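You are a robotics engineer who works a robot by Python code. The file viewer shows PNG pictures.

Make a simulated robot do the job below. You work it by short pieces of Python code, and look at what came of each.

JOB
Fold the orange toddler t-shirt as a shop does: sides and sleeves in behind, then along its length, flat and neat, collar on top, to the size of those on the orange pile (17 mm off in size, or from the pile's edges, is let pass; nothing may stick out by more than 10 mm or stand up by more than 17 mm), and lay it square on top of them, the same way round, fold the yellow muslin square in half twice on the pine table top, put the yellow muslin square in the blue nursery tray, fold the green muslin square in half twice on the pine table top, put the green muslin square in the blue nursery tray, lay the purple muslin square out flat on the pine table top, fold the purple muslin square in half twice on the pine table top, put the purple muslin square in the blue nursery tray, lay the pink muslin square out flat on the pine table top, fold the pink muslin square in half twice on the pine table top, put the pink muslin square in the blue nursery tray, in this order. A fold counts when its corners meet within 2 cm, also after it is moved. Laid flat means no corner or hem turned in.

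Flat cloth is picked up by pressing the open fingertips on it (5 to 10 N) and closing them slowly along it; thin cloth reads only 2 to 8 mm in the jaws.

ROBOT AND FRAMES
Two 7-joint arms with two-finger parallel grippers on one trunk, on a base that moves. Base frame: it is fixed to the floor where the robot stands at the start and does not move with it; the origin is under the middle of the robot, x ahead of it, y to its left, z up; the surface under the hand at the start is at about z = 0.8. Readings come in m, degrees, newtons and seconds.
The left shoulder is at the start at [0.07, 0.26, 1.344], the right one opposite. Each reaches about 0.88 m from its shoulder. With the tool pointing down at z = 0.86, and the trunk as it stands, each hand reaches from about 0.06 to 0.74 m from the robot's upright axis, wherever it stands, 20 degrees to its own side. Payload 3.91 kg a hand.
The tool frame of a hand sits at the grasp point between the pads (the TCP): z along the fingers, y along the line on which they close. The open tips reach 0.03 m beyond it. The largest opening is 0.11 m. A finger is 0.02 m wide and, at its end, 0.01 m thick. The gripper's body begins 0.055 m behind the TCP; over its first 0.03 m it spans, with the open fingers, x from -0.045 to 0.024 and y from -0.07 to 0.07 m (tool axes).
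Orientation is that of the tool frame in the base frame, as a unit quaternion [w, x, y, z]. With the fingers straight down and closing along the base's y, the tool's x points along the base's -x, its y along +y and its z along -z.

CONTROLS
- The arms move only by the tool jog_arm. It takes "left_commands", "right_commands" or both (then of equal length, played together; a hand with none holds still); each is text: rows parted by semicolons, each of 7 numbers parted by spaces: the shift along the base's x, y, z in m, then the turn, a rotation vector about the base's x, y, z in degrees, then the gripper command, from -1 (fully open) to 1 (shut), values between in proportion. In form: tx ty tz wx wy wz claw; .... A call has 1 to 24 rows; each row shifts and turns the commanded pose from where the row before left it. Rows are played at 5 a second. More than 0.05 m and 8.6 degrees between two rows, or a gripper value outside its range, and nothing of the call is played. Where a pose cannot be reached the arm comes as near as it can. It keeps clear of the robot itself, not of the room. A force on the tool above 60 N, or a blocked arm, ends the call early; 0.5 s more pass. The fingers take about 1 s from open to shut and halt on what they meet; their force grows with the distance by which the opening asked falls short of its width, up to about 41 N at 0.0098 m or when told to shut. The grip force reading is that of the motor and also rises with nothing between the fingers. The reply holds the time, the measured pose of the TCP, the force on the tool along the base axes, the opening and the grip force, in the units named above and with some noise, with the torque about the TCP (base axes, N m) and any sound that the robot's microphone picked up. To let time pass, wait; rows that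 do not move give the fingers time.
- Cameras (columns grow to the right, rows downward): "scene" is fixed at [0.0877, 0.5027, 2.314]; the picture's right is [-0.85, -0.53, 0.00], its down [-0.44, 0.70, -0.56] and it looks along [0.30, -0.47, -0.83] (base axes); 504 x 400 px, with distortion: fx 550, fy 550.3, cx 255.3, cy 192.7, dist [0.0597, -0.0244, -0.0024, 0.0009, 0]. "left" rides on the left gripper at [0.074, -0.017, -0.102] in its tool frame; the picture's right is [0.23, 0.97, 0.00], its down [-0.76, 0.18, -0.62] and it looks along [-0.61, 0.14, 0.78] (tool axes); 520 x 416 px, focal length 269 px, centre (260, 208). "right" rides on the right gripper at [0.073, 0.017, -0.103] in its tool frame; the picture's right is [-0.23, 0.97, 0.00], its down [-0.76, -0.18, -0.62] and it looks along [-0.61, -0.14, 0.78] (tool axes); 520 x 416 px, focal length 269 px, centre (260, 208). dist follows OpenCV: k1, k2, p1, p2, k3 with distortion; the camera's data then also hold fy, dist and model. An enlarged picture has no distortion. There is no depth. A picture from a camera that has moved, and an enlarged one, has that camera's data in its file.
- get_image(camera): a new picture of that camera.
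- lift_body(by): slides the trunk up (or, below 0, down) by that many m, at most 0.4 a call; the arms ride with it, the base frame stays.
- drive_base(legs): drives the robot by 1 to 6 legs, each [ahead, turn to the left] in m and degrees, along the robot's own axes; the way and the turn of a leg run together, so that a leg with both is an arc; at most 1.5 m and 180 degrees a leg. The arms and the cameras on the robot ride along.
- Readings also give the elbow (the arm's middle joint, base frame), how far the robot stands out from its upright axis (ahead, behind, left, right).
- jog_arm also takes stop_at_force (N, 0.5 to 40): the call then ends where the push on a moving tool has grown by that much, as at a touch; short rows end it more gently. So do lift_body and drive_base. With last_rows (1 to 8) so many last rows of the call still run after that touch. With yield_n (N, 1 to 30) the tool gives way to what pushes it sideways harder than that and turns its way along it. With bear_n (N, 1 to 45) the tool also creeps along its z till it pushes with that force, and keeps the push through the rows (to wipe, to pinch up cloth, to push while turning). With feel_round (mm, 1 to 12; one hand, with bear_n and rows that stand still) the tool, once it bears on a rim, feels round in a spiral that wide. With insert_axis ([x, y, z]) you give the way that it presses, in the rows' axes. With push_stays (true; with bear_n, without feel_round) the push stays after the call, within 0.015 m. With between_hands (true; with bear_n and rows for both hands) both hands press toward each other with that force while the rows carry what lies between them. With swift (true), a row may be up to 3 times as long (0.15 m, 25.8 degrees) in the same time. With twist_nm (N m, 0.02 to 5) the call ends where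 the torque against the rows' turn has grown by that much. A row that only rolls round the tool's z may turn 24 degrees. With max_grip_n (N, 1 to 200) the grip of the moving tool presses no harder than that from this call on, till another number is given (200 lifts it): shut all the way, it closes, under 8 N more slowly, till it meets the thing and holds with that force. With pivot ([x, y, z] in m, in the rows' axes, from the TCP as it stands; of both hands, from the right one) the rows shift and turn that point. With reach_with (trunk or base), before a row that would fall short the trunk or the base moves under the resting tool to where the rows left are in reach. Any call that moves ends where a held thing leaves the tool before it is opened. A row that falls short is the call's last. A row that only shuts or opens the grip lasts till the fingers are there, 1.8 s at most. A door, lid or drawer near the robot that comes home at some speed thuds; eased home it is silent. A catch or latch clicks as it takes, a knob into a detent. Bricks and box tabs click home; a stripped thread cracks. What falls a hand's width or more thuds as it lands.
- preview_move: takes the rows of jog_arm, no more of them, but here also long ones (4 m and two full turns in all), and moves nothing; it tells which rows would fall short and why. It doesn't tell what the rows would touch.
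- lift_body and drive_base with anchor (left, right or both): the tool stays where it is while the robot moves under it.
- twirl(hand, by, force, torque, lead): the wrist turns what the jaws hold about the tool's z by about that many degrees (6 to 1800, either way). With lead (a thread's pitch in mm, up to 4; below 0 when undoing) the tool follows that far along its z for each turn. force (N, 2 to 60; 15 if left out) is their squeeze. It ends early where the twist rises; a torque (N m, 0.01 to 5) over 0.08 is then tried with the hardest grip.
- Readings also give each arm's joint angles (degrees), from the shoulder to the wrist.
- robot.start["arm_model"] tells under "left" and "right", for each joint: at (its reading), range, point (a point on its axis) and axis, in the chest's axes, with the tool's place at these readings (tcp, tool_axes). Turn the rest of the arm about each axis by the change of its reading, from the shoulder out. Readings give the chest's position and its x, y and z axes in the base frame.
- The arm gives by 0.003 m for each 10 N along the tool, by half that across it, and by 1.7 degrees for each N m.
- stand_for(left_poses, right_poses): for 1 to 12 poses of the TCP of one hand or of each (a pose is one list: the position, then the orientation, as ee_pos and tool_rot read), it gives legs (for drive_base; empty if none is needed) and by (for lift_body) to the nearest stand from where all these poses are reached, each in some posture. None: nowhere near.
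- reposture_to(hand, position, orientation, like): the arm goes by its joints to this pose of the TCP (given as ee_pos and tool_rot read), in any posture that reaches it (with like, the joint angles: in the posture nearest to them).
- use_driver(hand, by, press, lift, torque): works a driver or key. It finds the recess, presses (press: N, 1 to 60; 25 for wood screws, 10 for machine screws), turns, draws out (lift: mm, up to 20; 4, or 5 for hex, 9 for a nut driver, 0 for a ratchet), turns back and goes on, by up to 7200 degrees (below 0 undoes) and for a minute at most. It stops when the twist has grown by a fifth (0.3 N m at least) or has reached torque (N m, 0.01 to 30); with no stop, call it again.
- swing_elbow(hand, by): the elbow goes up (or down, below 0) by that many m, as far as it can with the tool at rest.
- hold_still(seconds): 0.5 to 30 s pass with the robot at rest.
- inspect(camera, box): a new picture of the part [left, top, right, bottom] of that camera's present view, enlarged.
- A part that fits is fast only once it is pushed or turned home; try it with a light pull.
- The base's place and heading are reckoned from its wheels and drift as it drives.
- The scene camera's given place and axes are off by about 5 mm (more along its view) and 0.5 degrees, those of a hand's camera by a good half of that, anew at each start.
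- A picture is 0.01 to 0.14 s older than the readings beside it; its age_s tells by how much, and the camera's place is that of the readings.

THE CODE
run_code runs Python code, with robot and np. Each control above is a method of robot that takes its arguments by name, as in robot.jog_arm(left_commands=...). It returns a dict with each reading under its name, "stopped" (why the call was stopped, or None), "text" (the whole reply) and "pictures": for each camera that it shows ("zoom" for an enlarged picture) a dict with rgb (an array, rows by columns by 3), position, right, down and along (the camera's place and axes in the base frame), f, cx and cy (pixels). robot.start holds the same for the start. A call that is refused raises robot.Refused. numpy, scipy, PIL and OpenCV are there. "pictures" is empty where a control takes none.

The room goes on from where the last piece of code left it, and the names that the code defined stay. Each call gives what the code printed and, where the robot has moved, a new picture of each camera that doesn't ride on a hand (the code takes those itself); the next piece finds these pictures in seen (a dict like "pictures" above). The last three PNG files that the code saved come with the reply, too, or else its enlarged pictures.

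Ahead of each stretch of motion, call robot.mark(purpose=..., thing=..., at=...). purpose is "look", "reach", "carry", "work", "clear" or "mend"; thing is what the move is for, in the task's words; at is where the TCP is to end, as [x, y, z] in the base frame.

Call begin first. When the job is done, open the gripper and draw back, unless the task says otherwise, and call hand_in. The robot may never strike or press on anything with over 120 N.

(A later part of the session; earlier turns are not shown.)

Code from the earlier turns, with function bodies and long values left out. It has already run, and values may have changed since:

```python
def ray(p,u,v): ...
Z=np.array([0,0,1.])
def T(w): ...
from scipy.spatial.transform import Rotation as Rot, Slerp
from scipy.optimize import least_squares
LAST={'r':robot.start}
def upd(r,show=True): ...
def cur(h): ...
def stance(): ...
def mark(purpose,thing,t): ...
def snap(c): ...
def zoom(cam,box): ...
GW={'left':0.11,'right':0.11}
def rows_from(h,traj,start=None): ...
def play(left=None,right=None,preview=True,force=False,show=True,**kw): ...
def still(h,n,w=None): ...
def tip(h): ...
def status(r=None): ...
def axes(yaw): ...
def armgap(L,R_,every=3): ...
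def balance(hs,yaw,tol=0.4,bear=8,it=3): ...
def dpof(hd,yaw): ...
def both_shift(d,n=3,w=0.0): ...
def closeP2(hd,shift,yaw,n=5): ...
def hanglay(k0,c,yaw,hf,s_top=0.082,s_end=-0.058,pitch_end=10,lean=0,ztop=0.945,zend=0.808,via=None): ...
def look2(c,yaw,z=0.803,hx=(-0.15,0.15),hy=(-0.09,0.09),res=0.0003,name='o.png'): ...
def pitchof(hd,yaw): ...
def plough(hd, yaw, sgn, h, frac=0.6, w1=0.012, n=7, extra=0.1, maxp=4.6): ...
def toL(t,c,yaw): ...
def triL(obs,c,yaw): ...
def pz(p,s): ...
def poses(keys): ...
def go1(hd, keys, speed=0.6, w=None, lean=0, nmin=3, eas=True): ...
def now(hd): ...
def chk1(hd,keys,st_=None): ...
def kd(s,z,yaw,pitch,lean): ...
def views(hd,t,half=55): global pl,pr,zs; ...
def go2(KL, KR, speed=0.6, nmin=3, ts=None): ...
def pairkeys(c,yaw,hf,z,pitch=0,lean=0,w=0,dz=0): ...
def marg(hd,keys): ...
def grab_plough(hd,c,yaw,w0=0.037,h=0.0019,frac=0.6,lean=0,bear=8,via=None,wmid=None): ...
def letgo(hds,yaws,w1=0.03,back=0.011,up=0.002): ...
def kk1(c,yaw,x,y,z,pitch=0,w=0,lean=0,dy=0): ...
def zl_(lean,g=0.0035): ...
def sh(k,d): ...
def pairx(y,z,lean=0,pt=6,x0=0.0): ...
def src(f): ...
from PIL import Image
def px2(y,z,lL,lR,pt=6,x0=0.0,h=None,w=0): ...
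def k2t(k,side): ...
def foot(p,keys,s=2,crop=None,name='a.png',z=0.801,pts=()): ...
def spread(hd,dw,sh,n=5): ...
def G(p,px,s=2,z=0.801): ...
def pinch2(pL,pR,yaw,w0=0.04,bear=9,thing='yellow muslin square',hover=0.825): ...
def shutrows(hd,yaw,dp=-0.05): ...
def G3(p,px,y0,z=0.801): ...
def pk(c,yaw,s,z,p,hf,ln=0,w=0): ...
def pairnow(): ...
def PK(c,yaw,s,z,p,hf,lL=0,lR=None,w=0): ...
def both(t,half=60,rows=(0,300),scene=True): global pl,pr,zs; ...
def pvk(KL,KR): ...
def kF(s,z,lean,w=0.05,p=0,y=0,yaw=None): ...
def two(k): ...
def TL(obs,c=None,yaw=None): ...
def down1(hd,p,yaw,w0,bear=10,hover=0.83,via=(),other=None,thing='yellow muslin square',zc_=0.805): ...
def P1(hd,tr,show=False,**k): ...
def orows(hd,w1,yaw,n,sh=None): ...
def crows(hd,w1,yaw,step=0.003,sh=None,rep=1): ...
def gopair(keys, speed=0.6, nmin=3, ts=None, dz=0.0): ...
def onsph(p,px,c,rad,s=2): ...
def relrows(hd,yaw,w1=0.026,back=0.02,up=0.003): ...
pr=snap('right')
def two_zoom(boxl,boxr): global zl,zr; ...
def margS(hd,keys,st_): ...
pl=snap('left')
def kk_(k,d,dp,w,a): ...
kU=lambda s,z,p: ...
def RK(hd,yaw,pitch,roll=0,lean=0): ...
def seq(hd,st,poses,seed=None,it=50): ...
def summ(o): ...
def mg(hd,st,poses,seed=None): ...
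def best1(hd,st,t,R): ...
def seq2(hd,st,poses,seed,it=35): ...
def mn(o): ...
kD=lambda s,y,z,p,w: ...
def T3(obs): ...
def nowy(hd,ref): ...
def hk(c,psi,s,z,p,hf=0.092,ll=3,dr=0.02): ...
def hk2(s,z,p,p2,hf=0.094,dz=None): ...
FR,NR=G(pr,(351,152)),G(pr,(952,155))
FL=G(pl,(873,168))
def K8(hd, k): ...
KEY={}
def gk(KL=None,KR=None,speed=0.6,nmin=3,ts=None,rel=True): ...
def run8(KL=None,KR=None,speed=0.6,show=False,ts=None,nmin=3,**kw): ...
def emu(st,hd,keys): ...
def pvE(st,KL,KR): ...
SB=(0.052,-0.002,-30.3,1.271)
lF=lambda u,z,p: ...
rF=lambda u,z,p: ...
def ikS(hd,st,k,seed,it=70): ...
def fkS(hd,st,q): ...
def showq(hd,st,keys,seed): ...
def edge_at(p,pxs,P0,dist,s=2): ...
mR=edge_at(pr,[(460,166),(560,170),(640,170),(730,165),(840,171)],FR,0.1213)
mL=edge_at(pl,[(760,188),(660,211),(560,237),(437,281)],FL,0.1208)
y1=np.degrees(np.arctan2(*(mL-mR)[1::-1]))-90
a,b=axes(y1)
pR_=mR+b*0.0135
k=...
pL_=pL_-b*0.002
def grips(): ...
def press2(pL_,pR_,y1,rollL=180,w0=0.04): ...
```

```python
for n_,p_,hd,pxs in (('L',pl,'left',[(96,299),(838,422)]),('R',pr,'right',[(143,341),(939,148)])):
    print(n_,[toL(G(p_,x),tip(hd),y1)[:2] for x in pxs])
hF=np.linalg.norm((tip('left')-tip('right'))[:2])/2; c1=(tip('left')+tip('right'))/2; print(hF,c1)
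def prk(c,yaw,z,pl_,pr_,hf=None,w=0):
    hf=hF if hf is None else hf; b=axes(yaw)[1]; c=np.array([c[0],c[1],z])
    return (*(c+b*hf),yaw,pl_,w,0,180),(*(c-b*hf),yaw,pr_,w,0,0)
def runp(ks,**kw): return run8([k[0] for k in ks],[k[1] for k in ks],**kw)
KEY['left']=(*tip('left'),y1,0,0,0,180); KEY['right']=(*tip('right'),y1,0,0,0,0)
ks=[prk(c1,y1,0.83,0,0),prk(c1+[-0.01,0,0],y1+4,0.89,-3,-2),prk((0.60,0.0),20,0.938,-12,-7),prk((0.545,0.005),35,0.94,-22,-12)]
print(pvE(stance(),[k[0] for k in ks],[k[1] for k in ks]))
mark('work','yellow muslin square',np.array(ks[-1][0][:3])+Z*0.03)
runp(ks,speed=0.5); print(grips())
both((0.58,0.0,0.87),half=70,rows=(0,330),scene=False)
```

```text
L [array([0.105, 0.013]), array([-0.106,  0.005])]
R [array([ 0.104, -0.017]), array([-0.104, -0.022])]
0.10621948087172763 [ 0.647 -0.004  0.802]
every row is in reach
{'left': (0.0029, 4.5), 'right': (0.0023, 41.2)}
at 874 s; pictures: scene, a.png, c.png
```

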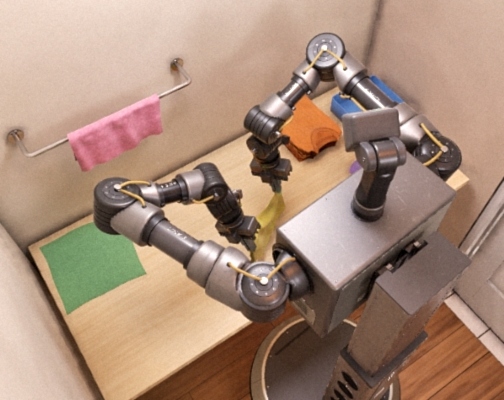

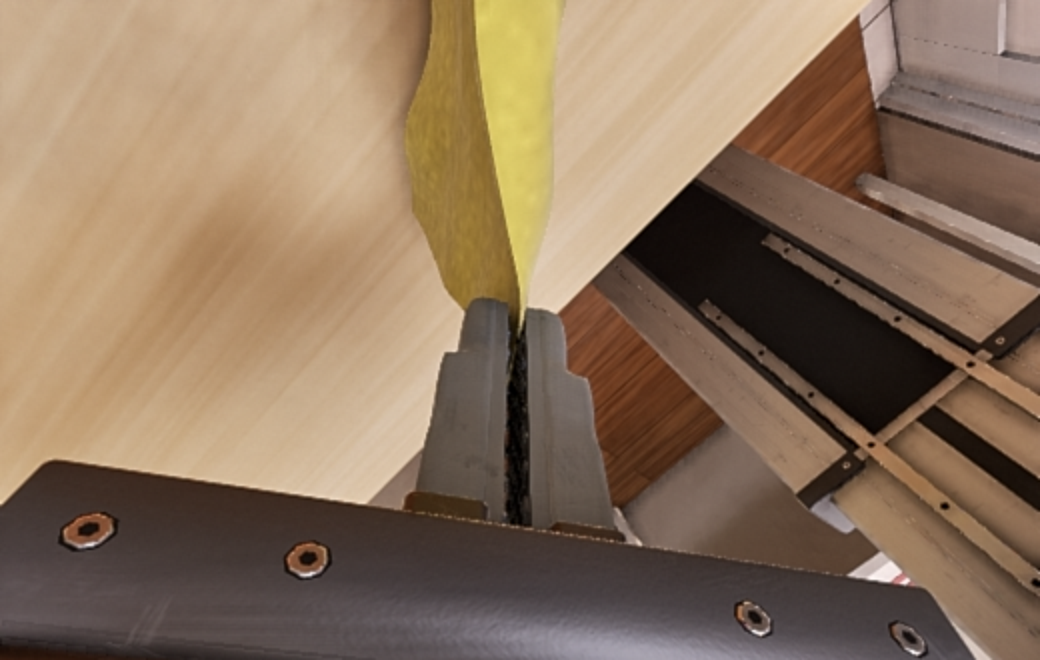

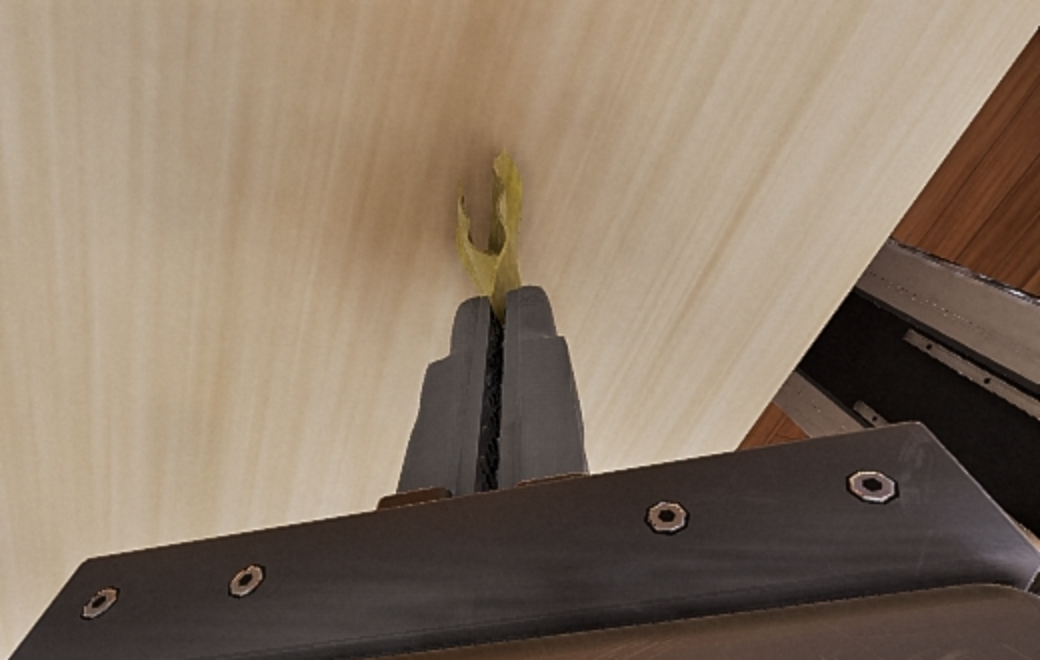

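```python
status(LAST['r'])
def after(st0,st1,k):
    dth=st1[2]-st0[2]; Rz=Rot.from_euler('z',dth,degrees=True).as_matrix()
    p=Rz@(np.array(k[:3])-np.array([st0[0],st0[1],st0[3]]))+np.array([st1[0],st1[1],st1[3]]); return (*p,k[3]+dth,*k[4:])
def drive(legs,purpose,thing,hd='right',goal=None,**kw):
    s0=stance()
    mark(purpose,thing,np.array(after(s0,goal or s0,(*cur(hd)[0],0))[:3]))
    r=upd(robot.drive_base(legs=legs,**kw),show=False); s1=stance(); s1k=(*s1[:3],s0[3])
    for h in KEY: KEY[h]=after(s0,s1k,KEY[h])
    status(r); print(r.get('stopped')); return r
drive([[-0.147,-35]],'work','yellow muslin square',goal=SB)
print(np.round(KEY['left'],3),tip('left'),np.round(KEY['right'],3),tip('right'),grips())
pl,pr=snap('left'),snap('right')
Image.fromarray(pl['rgb']).resize((1040,832),Image.BICUBIC).save('a.png'); Image.fromarray(pr['rgb']).resize((1040,832),Image.BICUBIC).save('c.png')
```

```text
* left_mean force : [0.18, 0.09, 8.59]
  * right_mean force : [-0.42, -0.76, 9.76]
  * left hand out of reach, approached as far as the arm can : row 3 (row 3: joint 3 at its end (1 is at the shoulder); short by 0.001 m and 1.0 degrees)
  * right hand out of reach, approached as far as the arm can : row 3 (row 3: joint 3 at its end (1 is at the shoulder); short by 0.001 m and 1.0 degrees)
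  * stopped in row 7 (right hand) : the held thing left the tool; the commanded pose is now the measured one
t=874.4 stance [ 0.193 -0.034  4.706  1.272]
  l p [0.493 0.099 0.963] z [-0.32 -0.22 -0.92] x [ 0.57 -0.82  0.  ] w 0.0029 g 4.5 F [ 0.3 -0.5  0. ] q [  94   23 -110  130  -57    7  -45] elb [0.59 0.38 1.28]
  r p [ 0.611 -0.078  0.966] z [-0.17 -0.12 -0.98] x [ 0.57 -0.82  0.  ] w 0.0023 g 41.2 F [-0.1  0.1 -0.3] q [ 100    5 -114  107  -69   14   70] elb [ 0.66 -0.26  1.33]
t=876.7 stance [  0.052  -0.002 -30.364   1.272]
  l p [ 0.375 -0.066  0.963] z [-0.39  0.   -0.92] x [-0.01 -1.    0.  ] w 0.0029 g 4.4 F [ 0.1 -0.6 -0.2] q [  94   23 -110  130  -57    7  -46] elb [0.61 0.11 1.28]
  r p [ 0.369 -0.278  0.966] z [-0.21  0.   -0.98] x [-0.01 -1.    0.  ] w 0.0023 g 40.8 F [-0.   0.3 -0.5] q [ 100    5 -114  107  -69   14   70] elb [ 0.3  -0.46  1.33]
None
[  0.363  -0.066   0.94   -0.071 -22.      0.      0.    180.   ] [ 0.363 -0.066  0.936] [  0.362  -0.279   0.94   -0.071 -12.      0.      0.      0.   ] [ 0.362 -0.278  0.936] {'left': (0.0029, 4.4), 'right': (0.0023, 40.8)}
at 877 s; pictures: scene, a.png, c.png
```

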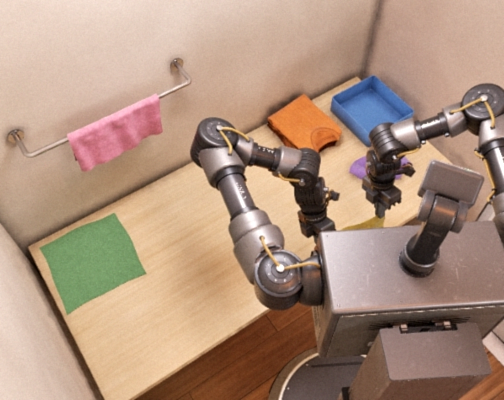

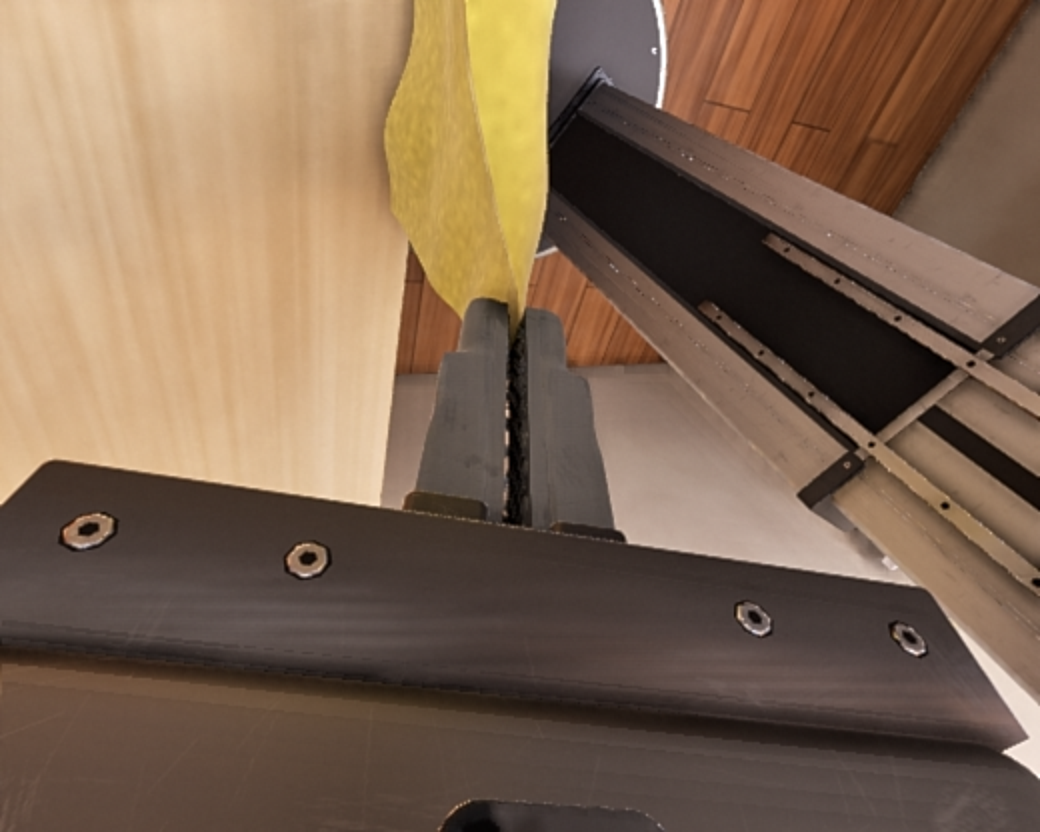

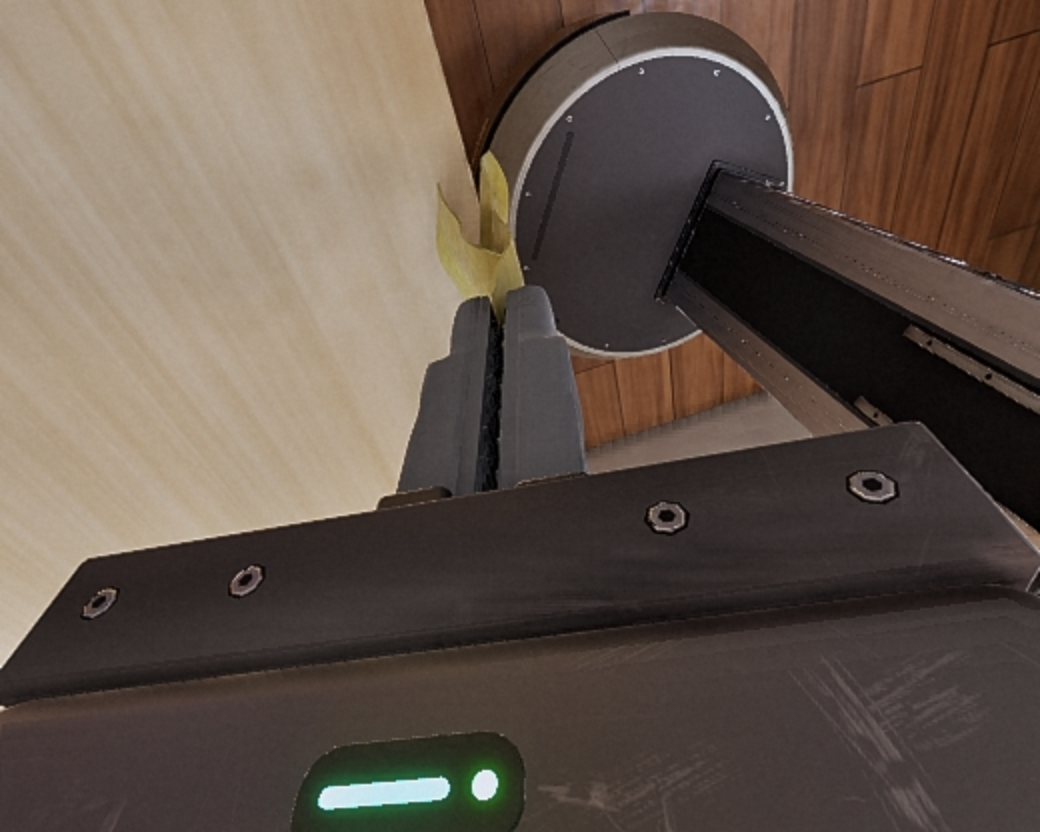

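```python
for p_,pxs in ((pl,[(407,250),(398,370),(382,495)]),(pr,[(426,5),(450,95),(470,170)])):
    print([G(p_,x,2,0.80).round(4) for x in pxs])
print('hem',[G(pl,x,2,0.832).round(3) for x in ((390,207),(385,140),(410,60),(415,5))],[G(pr,x,2,0.832).round(3) for x in ((437,182),(487,151))])
```

```text
[array([ 0.354, -0.029,  0.8  ]), array([0.352, 0.043, 0.8  ]), array([0.354, 0.149, 0.8  ])]
[array([ 0.35 , -0.352,  0.8  ]), array([ 0.351, -0.321,  0.8  ]), array([ 0.351, -0.289,  0.8  ])]
hem [array([ 0.371, -0.061,  0.832]), array([ 0.375, -0.085,  0.832]), array([ 0.368, -0.112,  0.832]), array([ 0.368, -0.127,  0.832])] [array([ 0.368, -0.296,  0.832]), array([ 0.345, -0.301,  0.832])]
at 877 s; pictures: none, as the robot has not moved
```

```python
uE=0.352; vc=-0.13; ye=-0.6
ks=[prk((0.335,vc-0.01),ye,0.925,-26,-13),prk((0.323,vc),ye,0.895,-28,-14),prk((0.328,vc),ye,0.873,-30,-15),prk((0.36,vc),ye,0.872,-35,-16),prk((0.393,vc),ye,0.86,-40,-17),prk((0.416,vc),ye,0.836,-44,-18),prk((0.428,vc),ye,0.814,-45,-18)]
mark('work','yellow muslin square',np.array(ks[-1][0][:3])+Z*0.02)
runp(ks,speed=0.35,show=True); print(grips())
def two_(n=416):
    global pl,pr
    pl,pr=snap('left'),snap('right')
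    Image.fromarray(pl['rgb'][:n]).resize((1040,2*n),Image.BICUBIC).save('a.png'); Image.fromarray(pr['rgb'][:n]).resize((1040,2*n),Image.BICUBIC).save('c.png')
two_(300)
```

```text
t=881.6 stance [  0.051  -0.003 -30.364   1.272]
  l p [ 0.449 -0.024  0.836] z [-0.7   0.01 -0.71] x [-0.01 -1.   -0.  ] w 0.0029 g 4.9 F [-0.  -0.9  0. ] q [  78   30 -120   95  -53   31  -87] elb [0.61 0.17 1.18]
  r p [ 0.435 -0.237  0.843] z [-0.31  0.01 -0.95] x [-0.01 -1.   -0.  ] w 0.0023 g 41.1 F [-0.3  0.1  0.1] q [  85  -12 -125   69  -67   22   53] elb [ 0.35 -0.35  1.22]
{'left': (0.0029, 4.9), 'right': (0.0023, 41.1)}
at 882 s; pictures: scene, a.png, c.png
```

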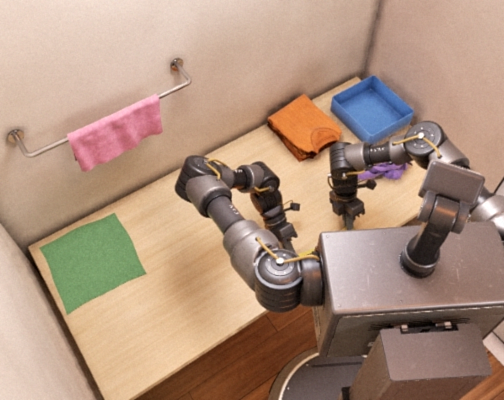

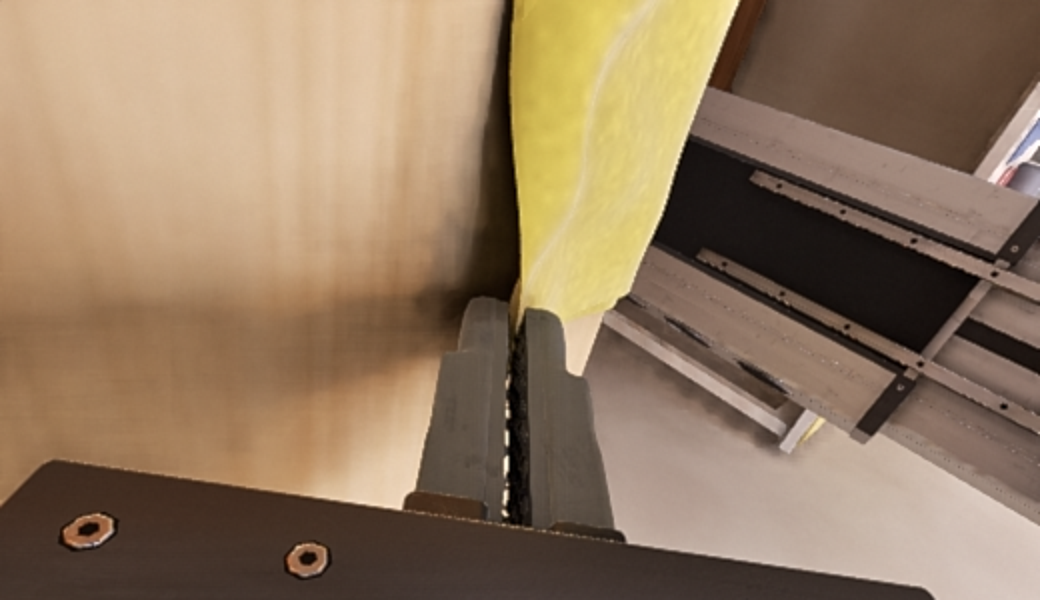

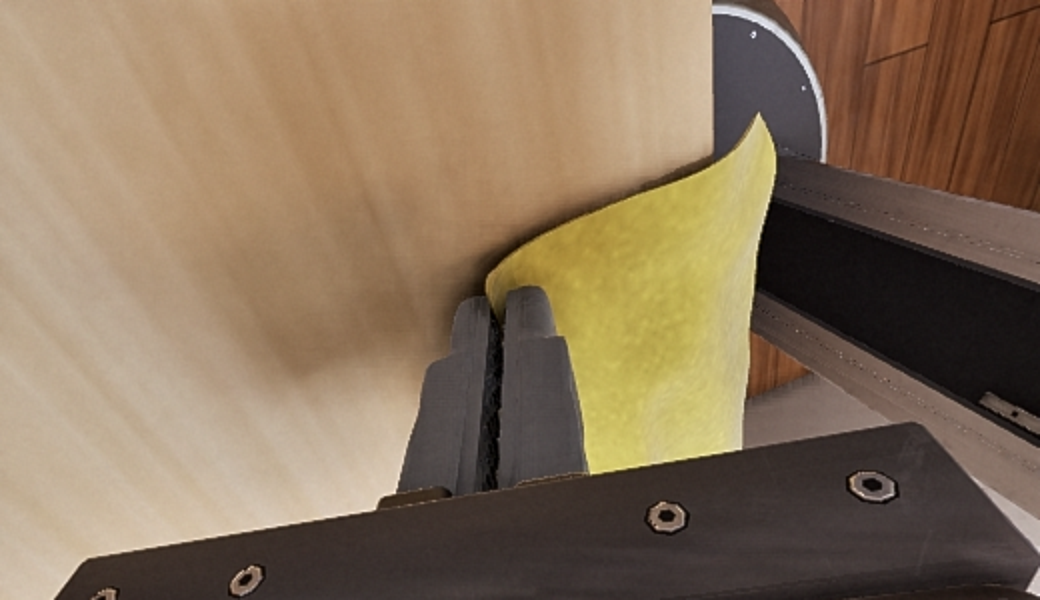

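```python
def onv(p,px,v,s=2):
    o,d=ray(p,*pz(px,s)); o,d=T(o),T(d); return o+d*(v-o[1])/d[1]
e_=G(pr,(714,160),2,0.801); print(e_.round(4),[onv(pr,(759,113),e_[1]+dv).round(4) for dv in (-0.003,0,0.003)], onv(pr,(735,147),e_[1]).round(4))
print([G(pr,x,2,0.803).round(4) for x in ((600,209),(650,188))])
print([G(pl,x,2,0.801).round(4) for x in ((605,311),(631,293),(700,110))])
z1=zoom('right',(330,40,410,104)); Image.fromarray(z1['rgb']).resize((1040,int(z1['rgb'].shape[0]*1040/z1['rgb'].shape[1])),Image.BICUBIC).save('a.png')
```

```text
[ 0.354 -0.256  0.801] [array([ 0.327, -0.259,  0.783]), array([ 0.319, -0.256,  0.773]), array([ 0.312, -0.253,  0.763])] [ 0.344 -0.256  0.797]
[array([ 0.391, -0.255,  0.803]), array([ 0.376, -0.256,  0.803])]
[array([ 0.357, -0.009,  0.801]), array([ 0.343, -0.014,  0.801]), array([ 0.343, -0.08 ,  0.801])]
at 882 s; pictures: a.png
```

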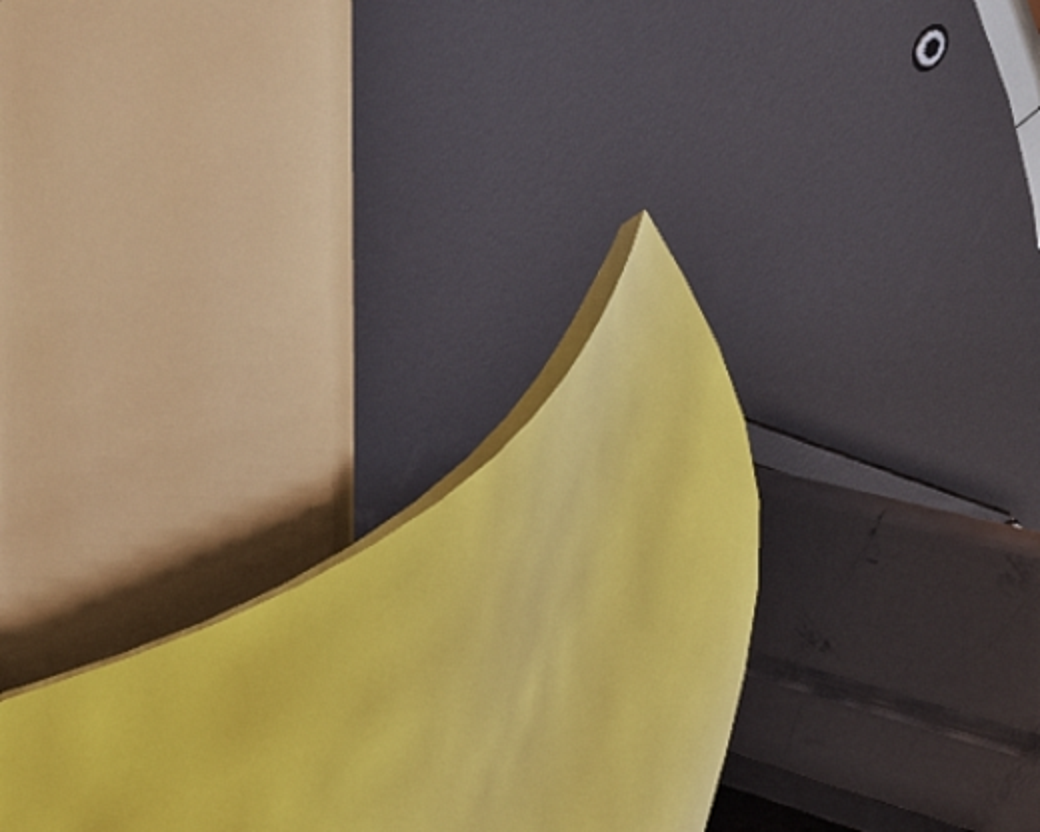

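```python
uE=0.354
runp([prk((0.437,vc),ye,0.810,-45,-18)],speed=0.2)
mark('reach','yellow muslin square',np.array([0.28,vc+0.11,0.8]))
P1('right',relrows('right',0,w1=0.028,back=0.016,up=0.005))
t=tip('right'); KEY['right']=(*t,0,-18,0.028,0,0)
run8(None,[(t[0]+0.004,t[1],0.83,0,-12,0.03,0,0),(0.445,vc-0.115,0.865,0,0,0.03,0,0)],speed=0.6)
KEY['right']=(0.445,vc-0.115,0.865,70,0,0.03,0,70)
TRN=[(0.37,vc-0.10,0.885,70,30,0.035,0,65),(0.315,vc-0.05,0.87,65,60,0.04,0,50),(0.29,vc+0.03,0.83,45,80,0.045,0,25),(0.295,vc+0.09,0.80,15,86,0.05,0,5),(0.30,vc+0.108,0.792,0,88,0.05,0,0)]
print(pvE(stance(),None,TRN))
run8(None,TRN,speed=0.8,show=True)
two_(330)
```

```text
right hand would fall short: row 5 (row 5: the arm would meet the robot's body; short by 0.01 m and 5.0 degrees; no clear posture reaches the last pose from here; it does with the base -0.1 m ahead and 0.0 to the left; it does with the tool turned by [5.0, 10.0, 11.0] degrees about the base axes; with reach_with the robot looks for a place from which the rows are in reach)
PREVIEW: right hand would fall short: row 12 (row 12: the arm would meet the robot's body; short by 0.003 m and 2.0 degrees; no clear posture reaches the last pose from here; it does with the base -0.1 m ahead and 0.0 to the left; it does with the tool turned by [5.0, 10.0, 11.0] degrees about the base axes; with reach_with the robot looks for a place from which the rows are in reach)
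at 891 s; pictures: scene, a.png, c.png
```

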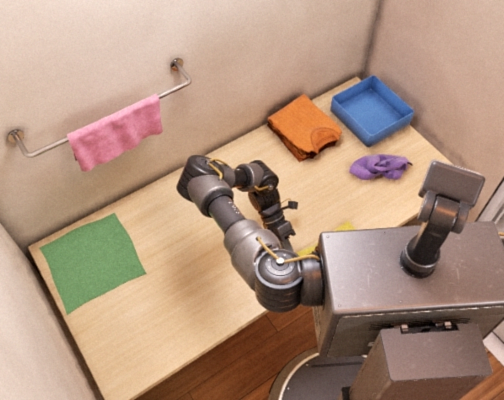

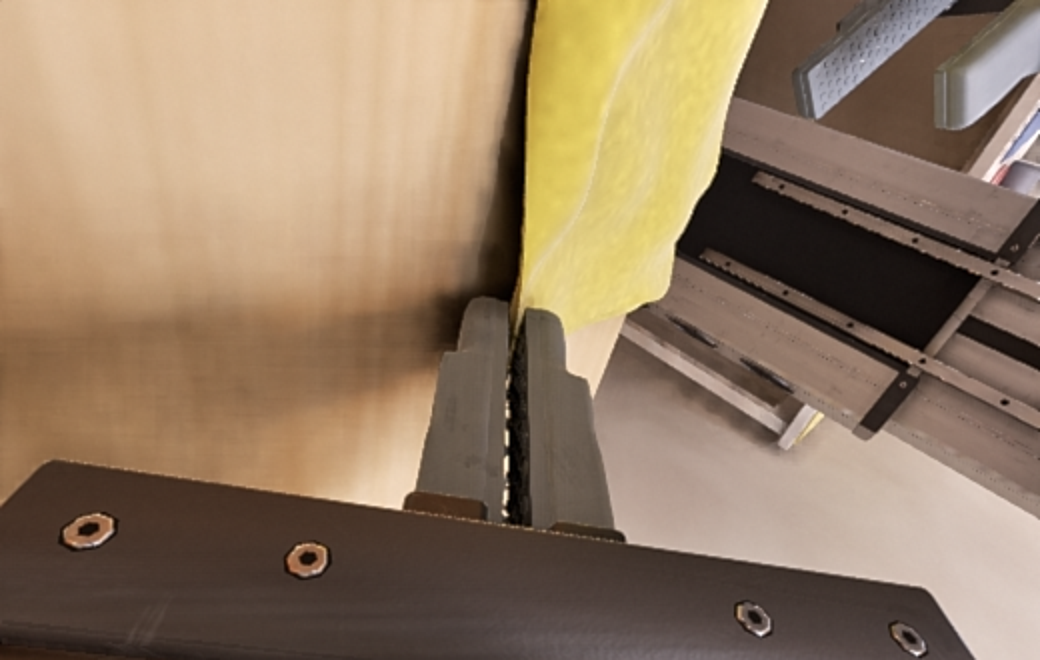

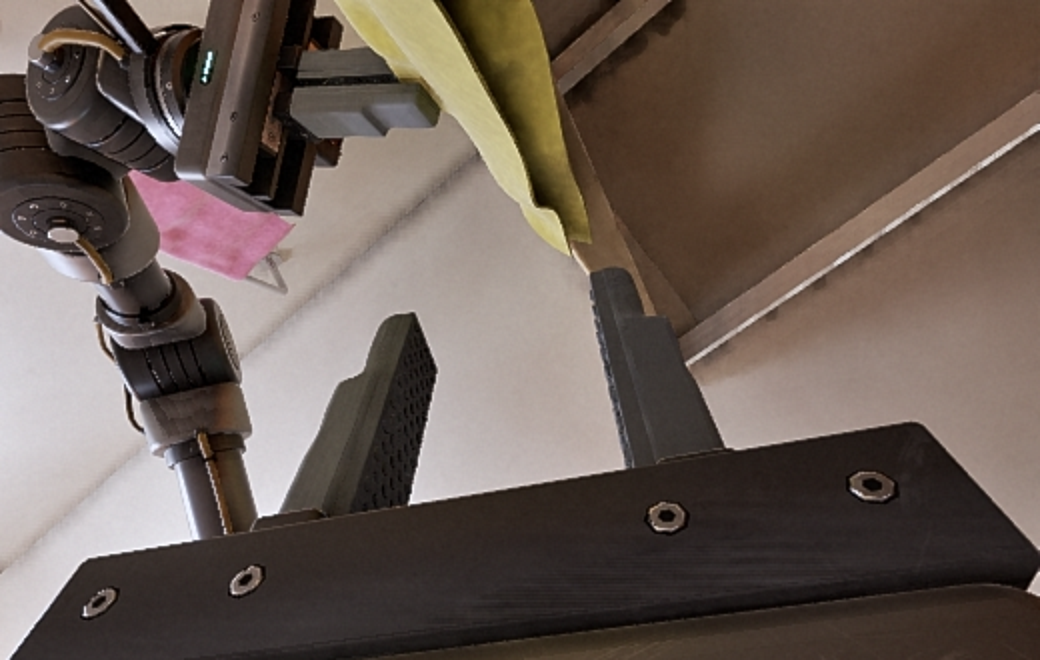

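```python
def key_of(hd,guess):
    R=cur(hd)[1]; s=least_squares(lambda x: np.r_[Rot.from_matrix(RK(hd,x[0],x[1],x[2],guess[6])@R.T).as_rotvec(degrees=True),1e-3*(x[0]-guess[3])],[guess[3],guess[4],guess[7]])
    return (*tip(hd),s.x[0],s.x[1],float(GW[hd]),guess[6],s.x[2])
KEY['right']=key_of('right',TRN[2]); print(np.round(KEY['right'],3),LAST['r']['right_joint angles'])
print('top corner',T3([(pr,(571,255),2),(pl,(667,297),2)]),T3([(pr,(571,255),2),(pl,(660,302),2)]))
print('bottom',onv(pr,(592,242),-0.012).round(4),onv(pr,(592,242),-0.008).round(4))
print('cam',T(pr['position']).round(3))
z1=zoom('right',(215,0,345,140)); Image.fromarray(z1['rgb']).resize((900,int(z1['rgb'].shape[0]*900/z1['rgb'].shape[1])),Image.BICUBIC).save('c.png'); print(z1['rgb'].shape)
z2=zoom('left',(290,70,390,180)); Image.fromarray(z2['rgb']).resize((900,int(z2['rgb'].shape[0]*900/z2['rgb'].shape[1])),Image.BICUBIC).save('a.png'); print(z2['rgb'].shape)
```

```text
[ 0.289 -0.095  0.826 42.624 80.811  0.045  0.    23.307] [24.6, 34.7, -107.6, 112.1, 27.9, -0.9, -46.0]
top corner (array([ 0.336, -0.014,  0.803]), array([0.001, 0.001])) (array([ 0.337, -0.012,  0.802]), array([0.001, 0.001]))
bottom [ 0.336 -0.012  0.792] [ 0.338 -0.008  0.791]
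cam [ 0.228 -0.229  0.803]
(416, 520, 3)
(416, 520, 3)
at 891 s; pictures: c.png, a.png
```

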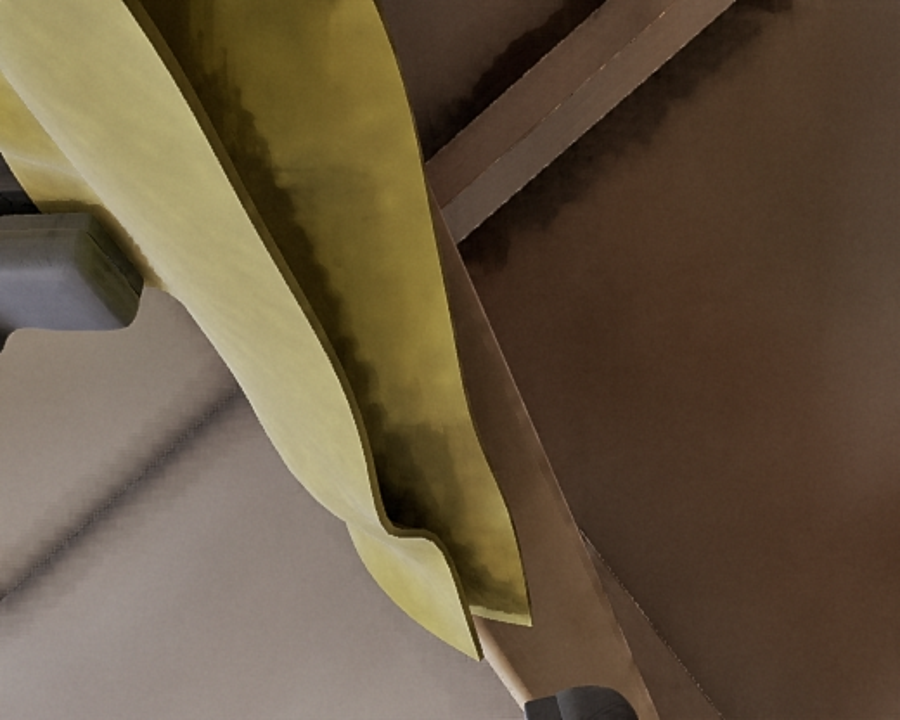

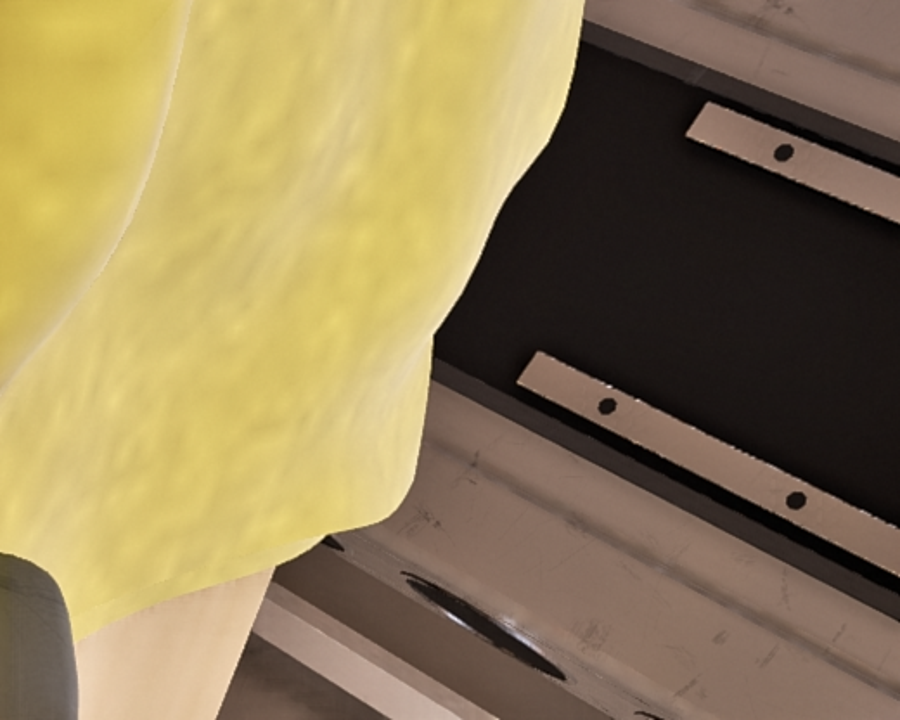

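```python
def run8(KL=None,KR=None,speed=0.6,show=False,ts=None,nmin=3,**kw):
    a=None if KL is None else [KEY['left']]+list(KL); b=None if KR is None else [KEY['right']]+list(KR)
    L,R_=gk(a,b,speed=speed,ts=ts,nmin=nmin); n=len(L or R_)
    if n>24:
        idx=np.unique(np.round(np.linspace(0,n-1,24)).astype(int))
        pv=robot.preview_move(**{h+'_commands':';'.join(rows_from(h,[t[i] for i in idx])) for h,t in (('left',L),('right',R_)) if t})
        if any('short' in k for k in pv): print('PREVIEW (whole):',pv['text'][:600]); return None
    r=play(L,R_,show=show,**kw)
    if r is not None and not r.get('stopped'):
        if KL is not None: KEY['left']=tuple(KL[-1])
        if KR is not None: KEY['right']=tuple(KR[-1])
    return r
ks=[(0.30,-0.055,0.808,24,82,0.05,0,10),(0.322,-0.03,0.803,11,82,0.05,0,0),(0.3485,-0.025,0.803,8,82,0.05,0,0)]
print(pvE(stance(),None,ks))
mark('reach','yellow muslin square',K8('right',ks[-1])[0])
run8(None,ks,speed=0.5,show=True)
two_(330)
```

```text
every row is in reach
t=894.9 stance [  0.051  -0.003 -30.364   1.272]
  l p [ 0.46  -0.025  0.831] z [-0.71  0.   -0.7 ] x [-0.01 -1.    0.  ] w 0.0029 g 4.4 F [ 0.1 -1.  -0.2] q [  77   30 -120   91  -53   34  -90] elb [0.61 0.16 1.18]
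  r p [ 0.32  -0.029  0.808] z [ 0.98  0.14 -0.14] x [ 0.14 -0.99  0.  ] w 0.0492 g 0.0 F [-0.   0.1 -0.4] q [   2    7 -100   91   60   -5  -85] elb [-0.02 -0.28  0.89]
at 895 s; pictures: scene, a.png, c.png
```

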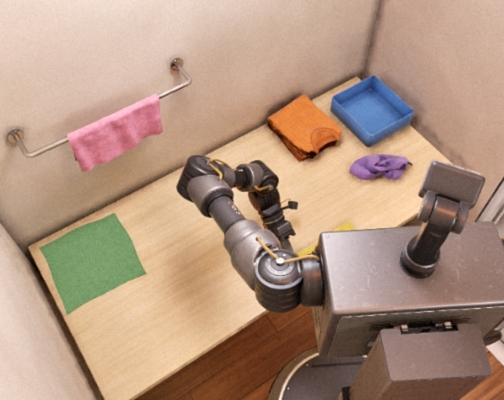

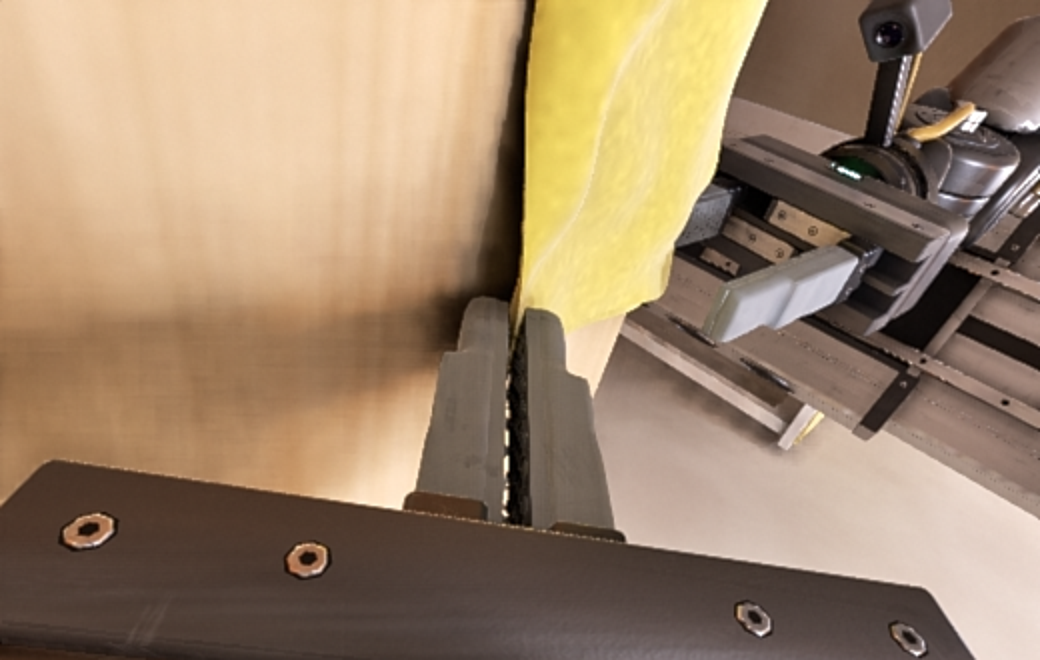

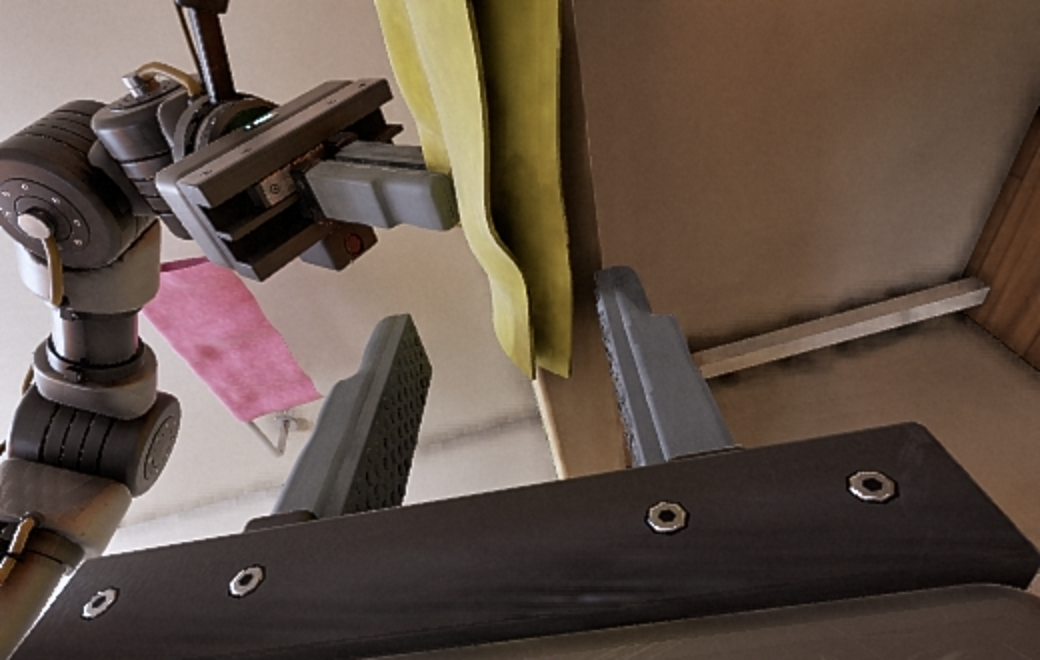

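```python
s9=900/520
print('top',T3([(z1,(481,660),s9),(pr,(534,379),2)]),'bot',T3([(z1,(531,627),s9),(pr,(570,378),2)]),tip('right'))
def shut(hd,ws=(0.035,0.024,0.014,0.0,0.0,0.0),dz=0.0):
    k=KEY[hd]; n=len(ws); tr=[K8(hd,(k[0],k[1],k[2]+dz*min(1,(i+1)/3),k[3],k[4],w,k[6],k[7])) for i,w in enumerate(ws)]
    r=P1(hd,tr); KEY[hd]=(k[0],k[1],k[2]+dz,k[3],k[4],ws[-1],k[6],k[7]); print(grips(),T(r[hd+'_ft_force']).round(1)); return r
mark('work','yellow muslin square',cur('right')[0])
shut('right',dz=-0.001)
two_(330)
```

```text
top (array([ 0.333, -0.018,  0.802]), array([0., 0.])) bot (array([ 0.334, -0.014,  0.792]), array([0., 0.])) [ 0.349 -0.025  0.804]
{'left': (0.0029, 4.6), 'right': (0.0027, 41.1)} [0.2 0.1 0.3]
at 897 s; pictures: scene, a.png, c.png
```

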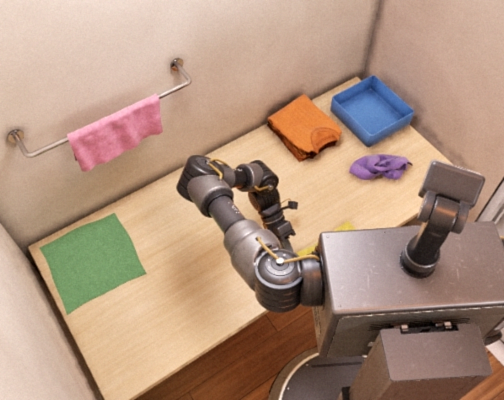

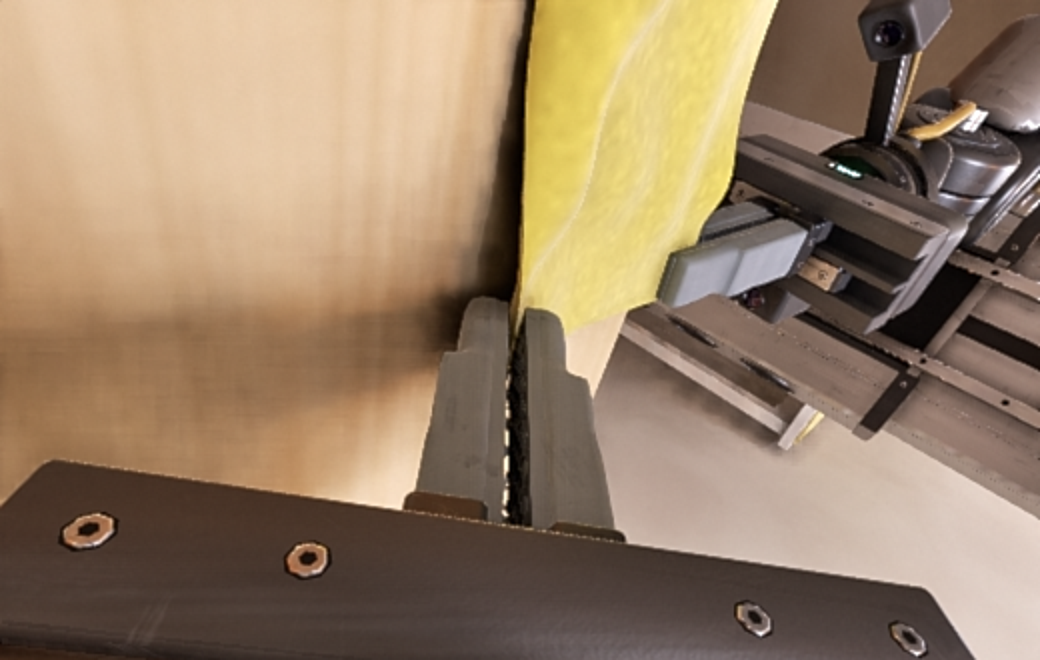

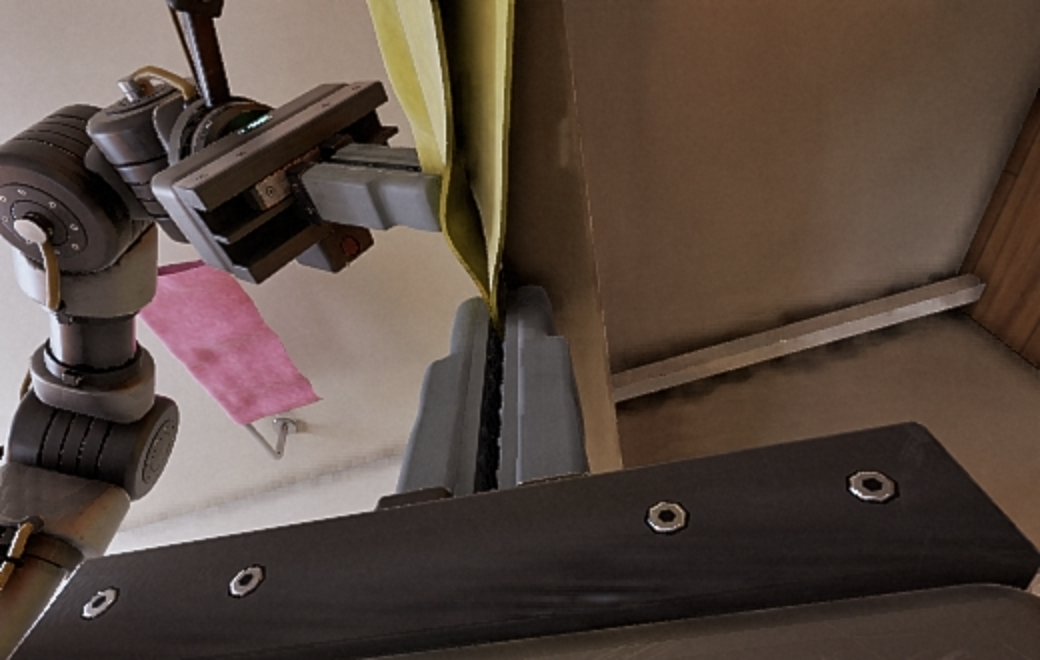

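```python
kl0,kr0=KEY['left'],KEY['right']; vBl,vBr=-0.243,-0.247
def pg(f,h,ro,kl0=None,kr0=None,du=0.0):
    kl0=kl0 or PG0[0]; kr0=kr0 or PG0[1]; s=np.sin(np.pi*min(f,1))
    return ((kl0[0]-0.004*s+du-0.002*f,kl0[1]+(vBl-kl0[1])*f,0.806+h,ye,-45-9*s,0,0,180-ro),(kr0[0]+0.001*s+du-0.001*f,kr0[1]+(vBr-kr0[1])*f,0.802+h,kr0[3]*(1-2*f),82,0,0,ro))
PG0=(kl0,kr0)
ks=[pg(0.06,0.027,30),pg(0.25,0.068,70),pg(0.5,0.097,100)]; ks2=[pg(0.75,0.07,130),pg(0.92,0.04,156)]
print(pvE(stance(),[k[0] for k in ks+ks2+[pg(1,0.018,178)]],[k[1] for k in ks+ks2+[pg(1,0.018,178)]]))
mark('work','yellow muslin square',K8('right',ks2[-1][1])[0])
runp(ks,speed=0.7,show=True); print(grips())
two_(330)
```

```text
every row is in reach
t=901.9 stance [  0.051  -0.003 -30.364   1.272]
  l p [ 0.457 -0.134  0.92 ] z [-0.81  0.01 -0.58] x [ 0.57  0.17 -0.8 ] w 0.0030 g 4.6 F [-0.1 -0.9 -0.3] q [  79   18 -106   78  -70   48   10] elb [0.6  0.08 1.19]
  r p [ 0.319 -0.136  0.903] z [ 0.99  0.   -0.14] x [-0.14  0.17 -0.98] w 0.0027 g 40.8 F [ 0.3  0.  -0.4] q [ -5  17 -84 120  55 -14  -3] elb [-0.09 -0.32  0.9 ]
{'left': (0.003, 4.6), 'right': (0.0027, 40.8)}
at 902 s; pictures: scene, a.png, c.png
```

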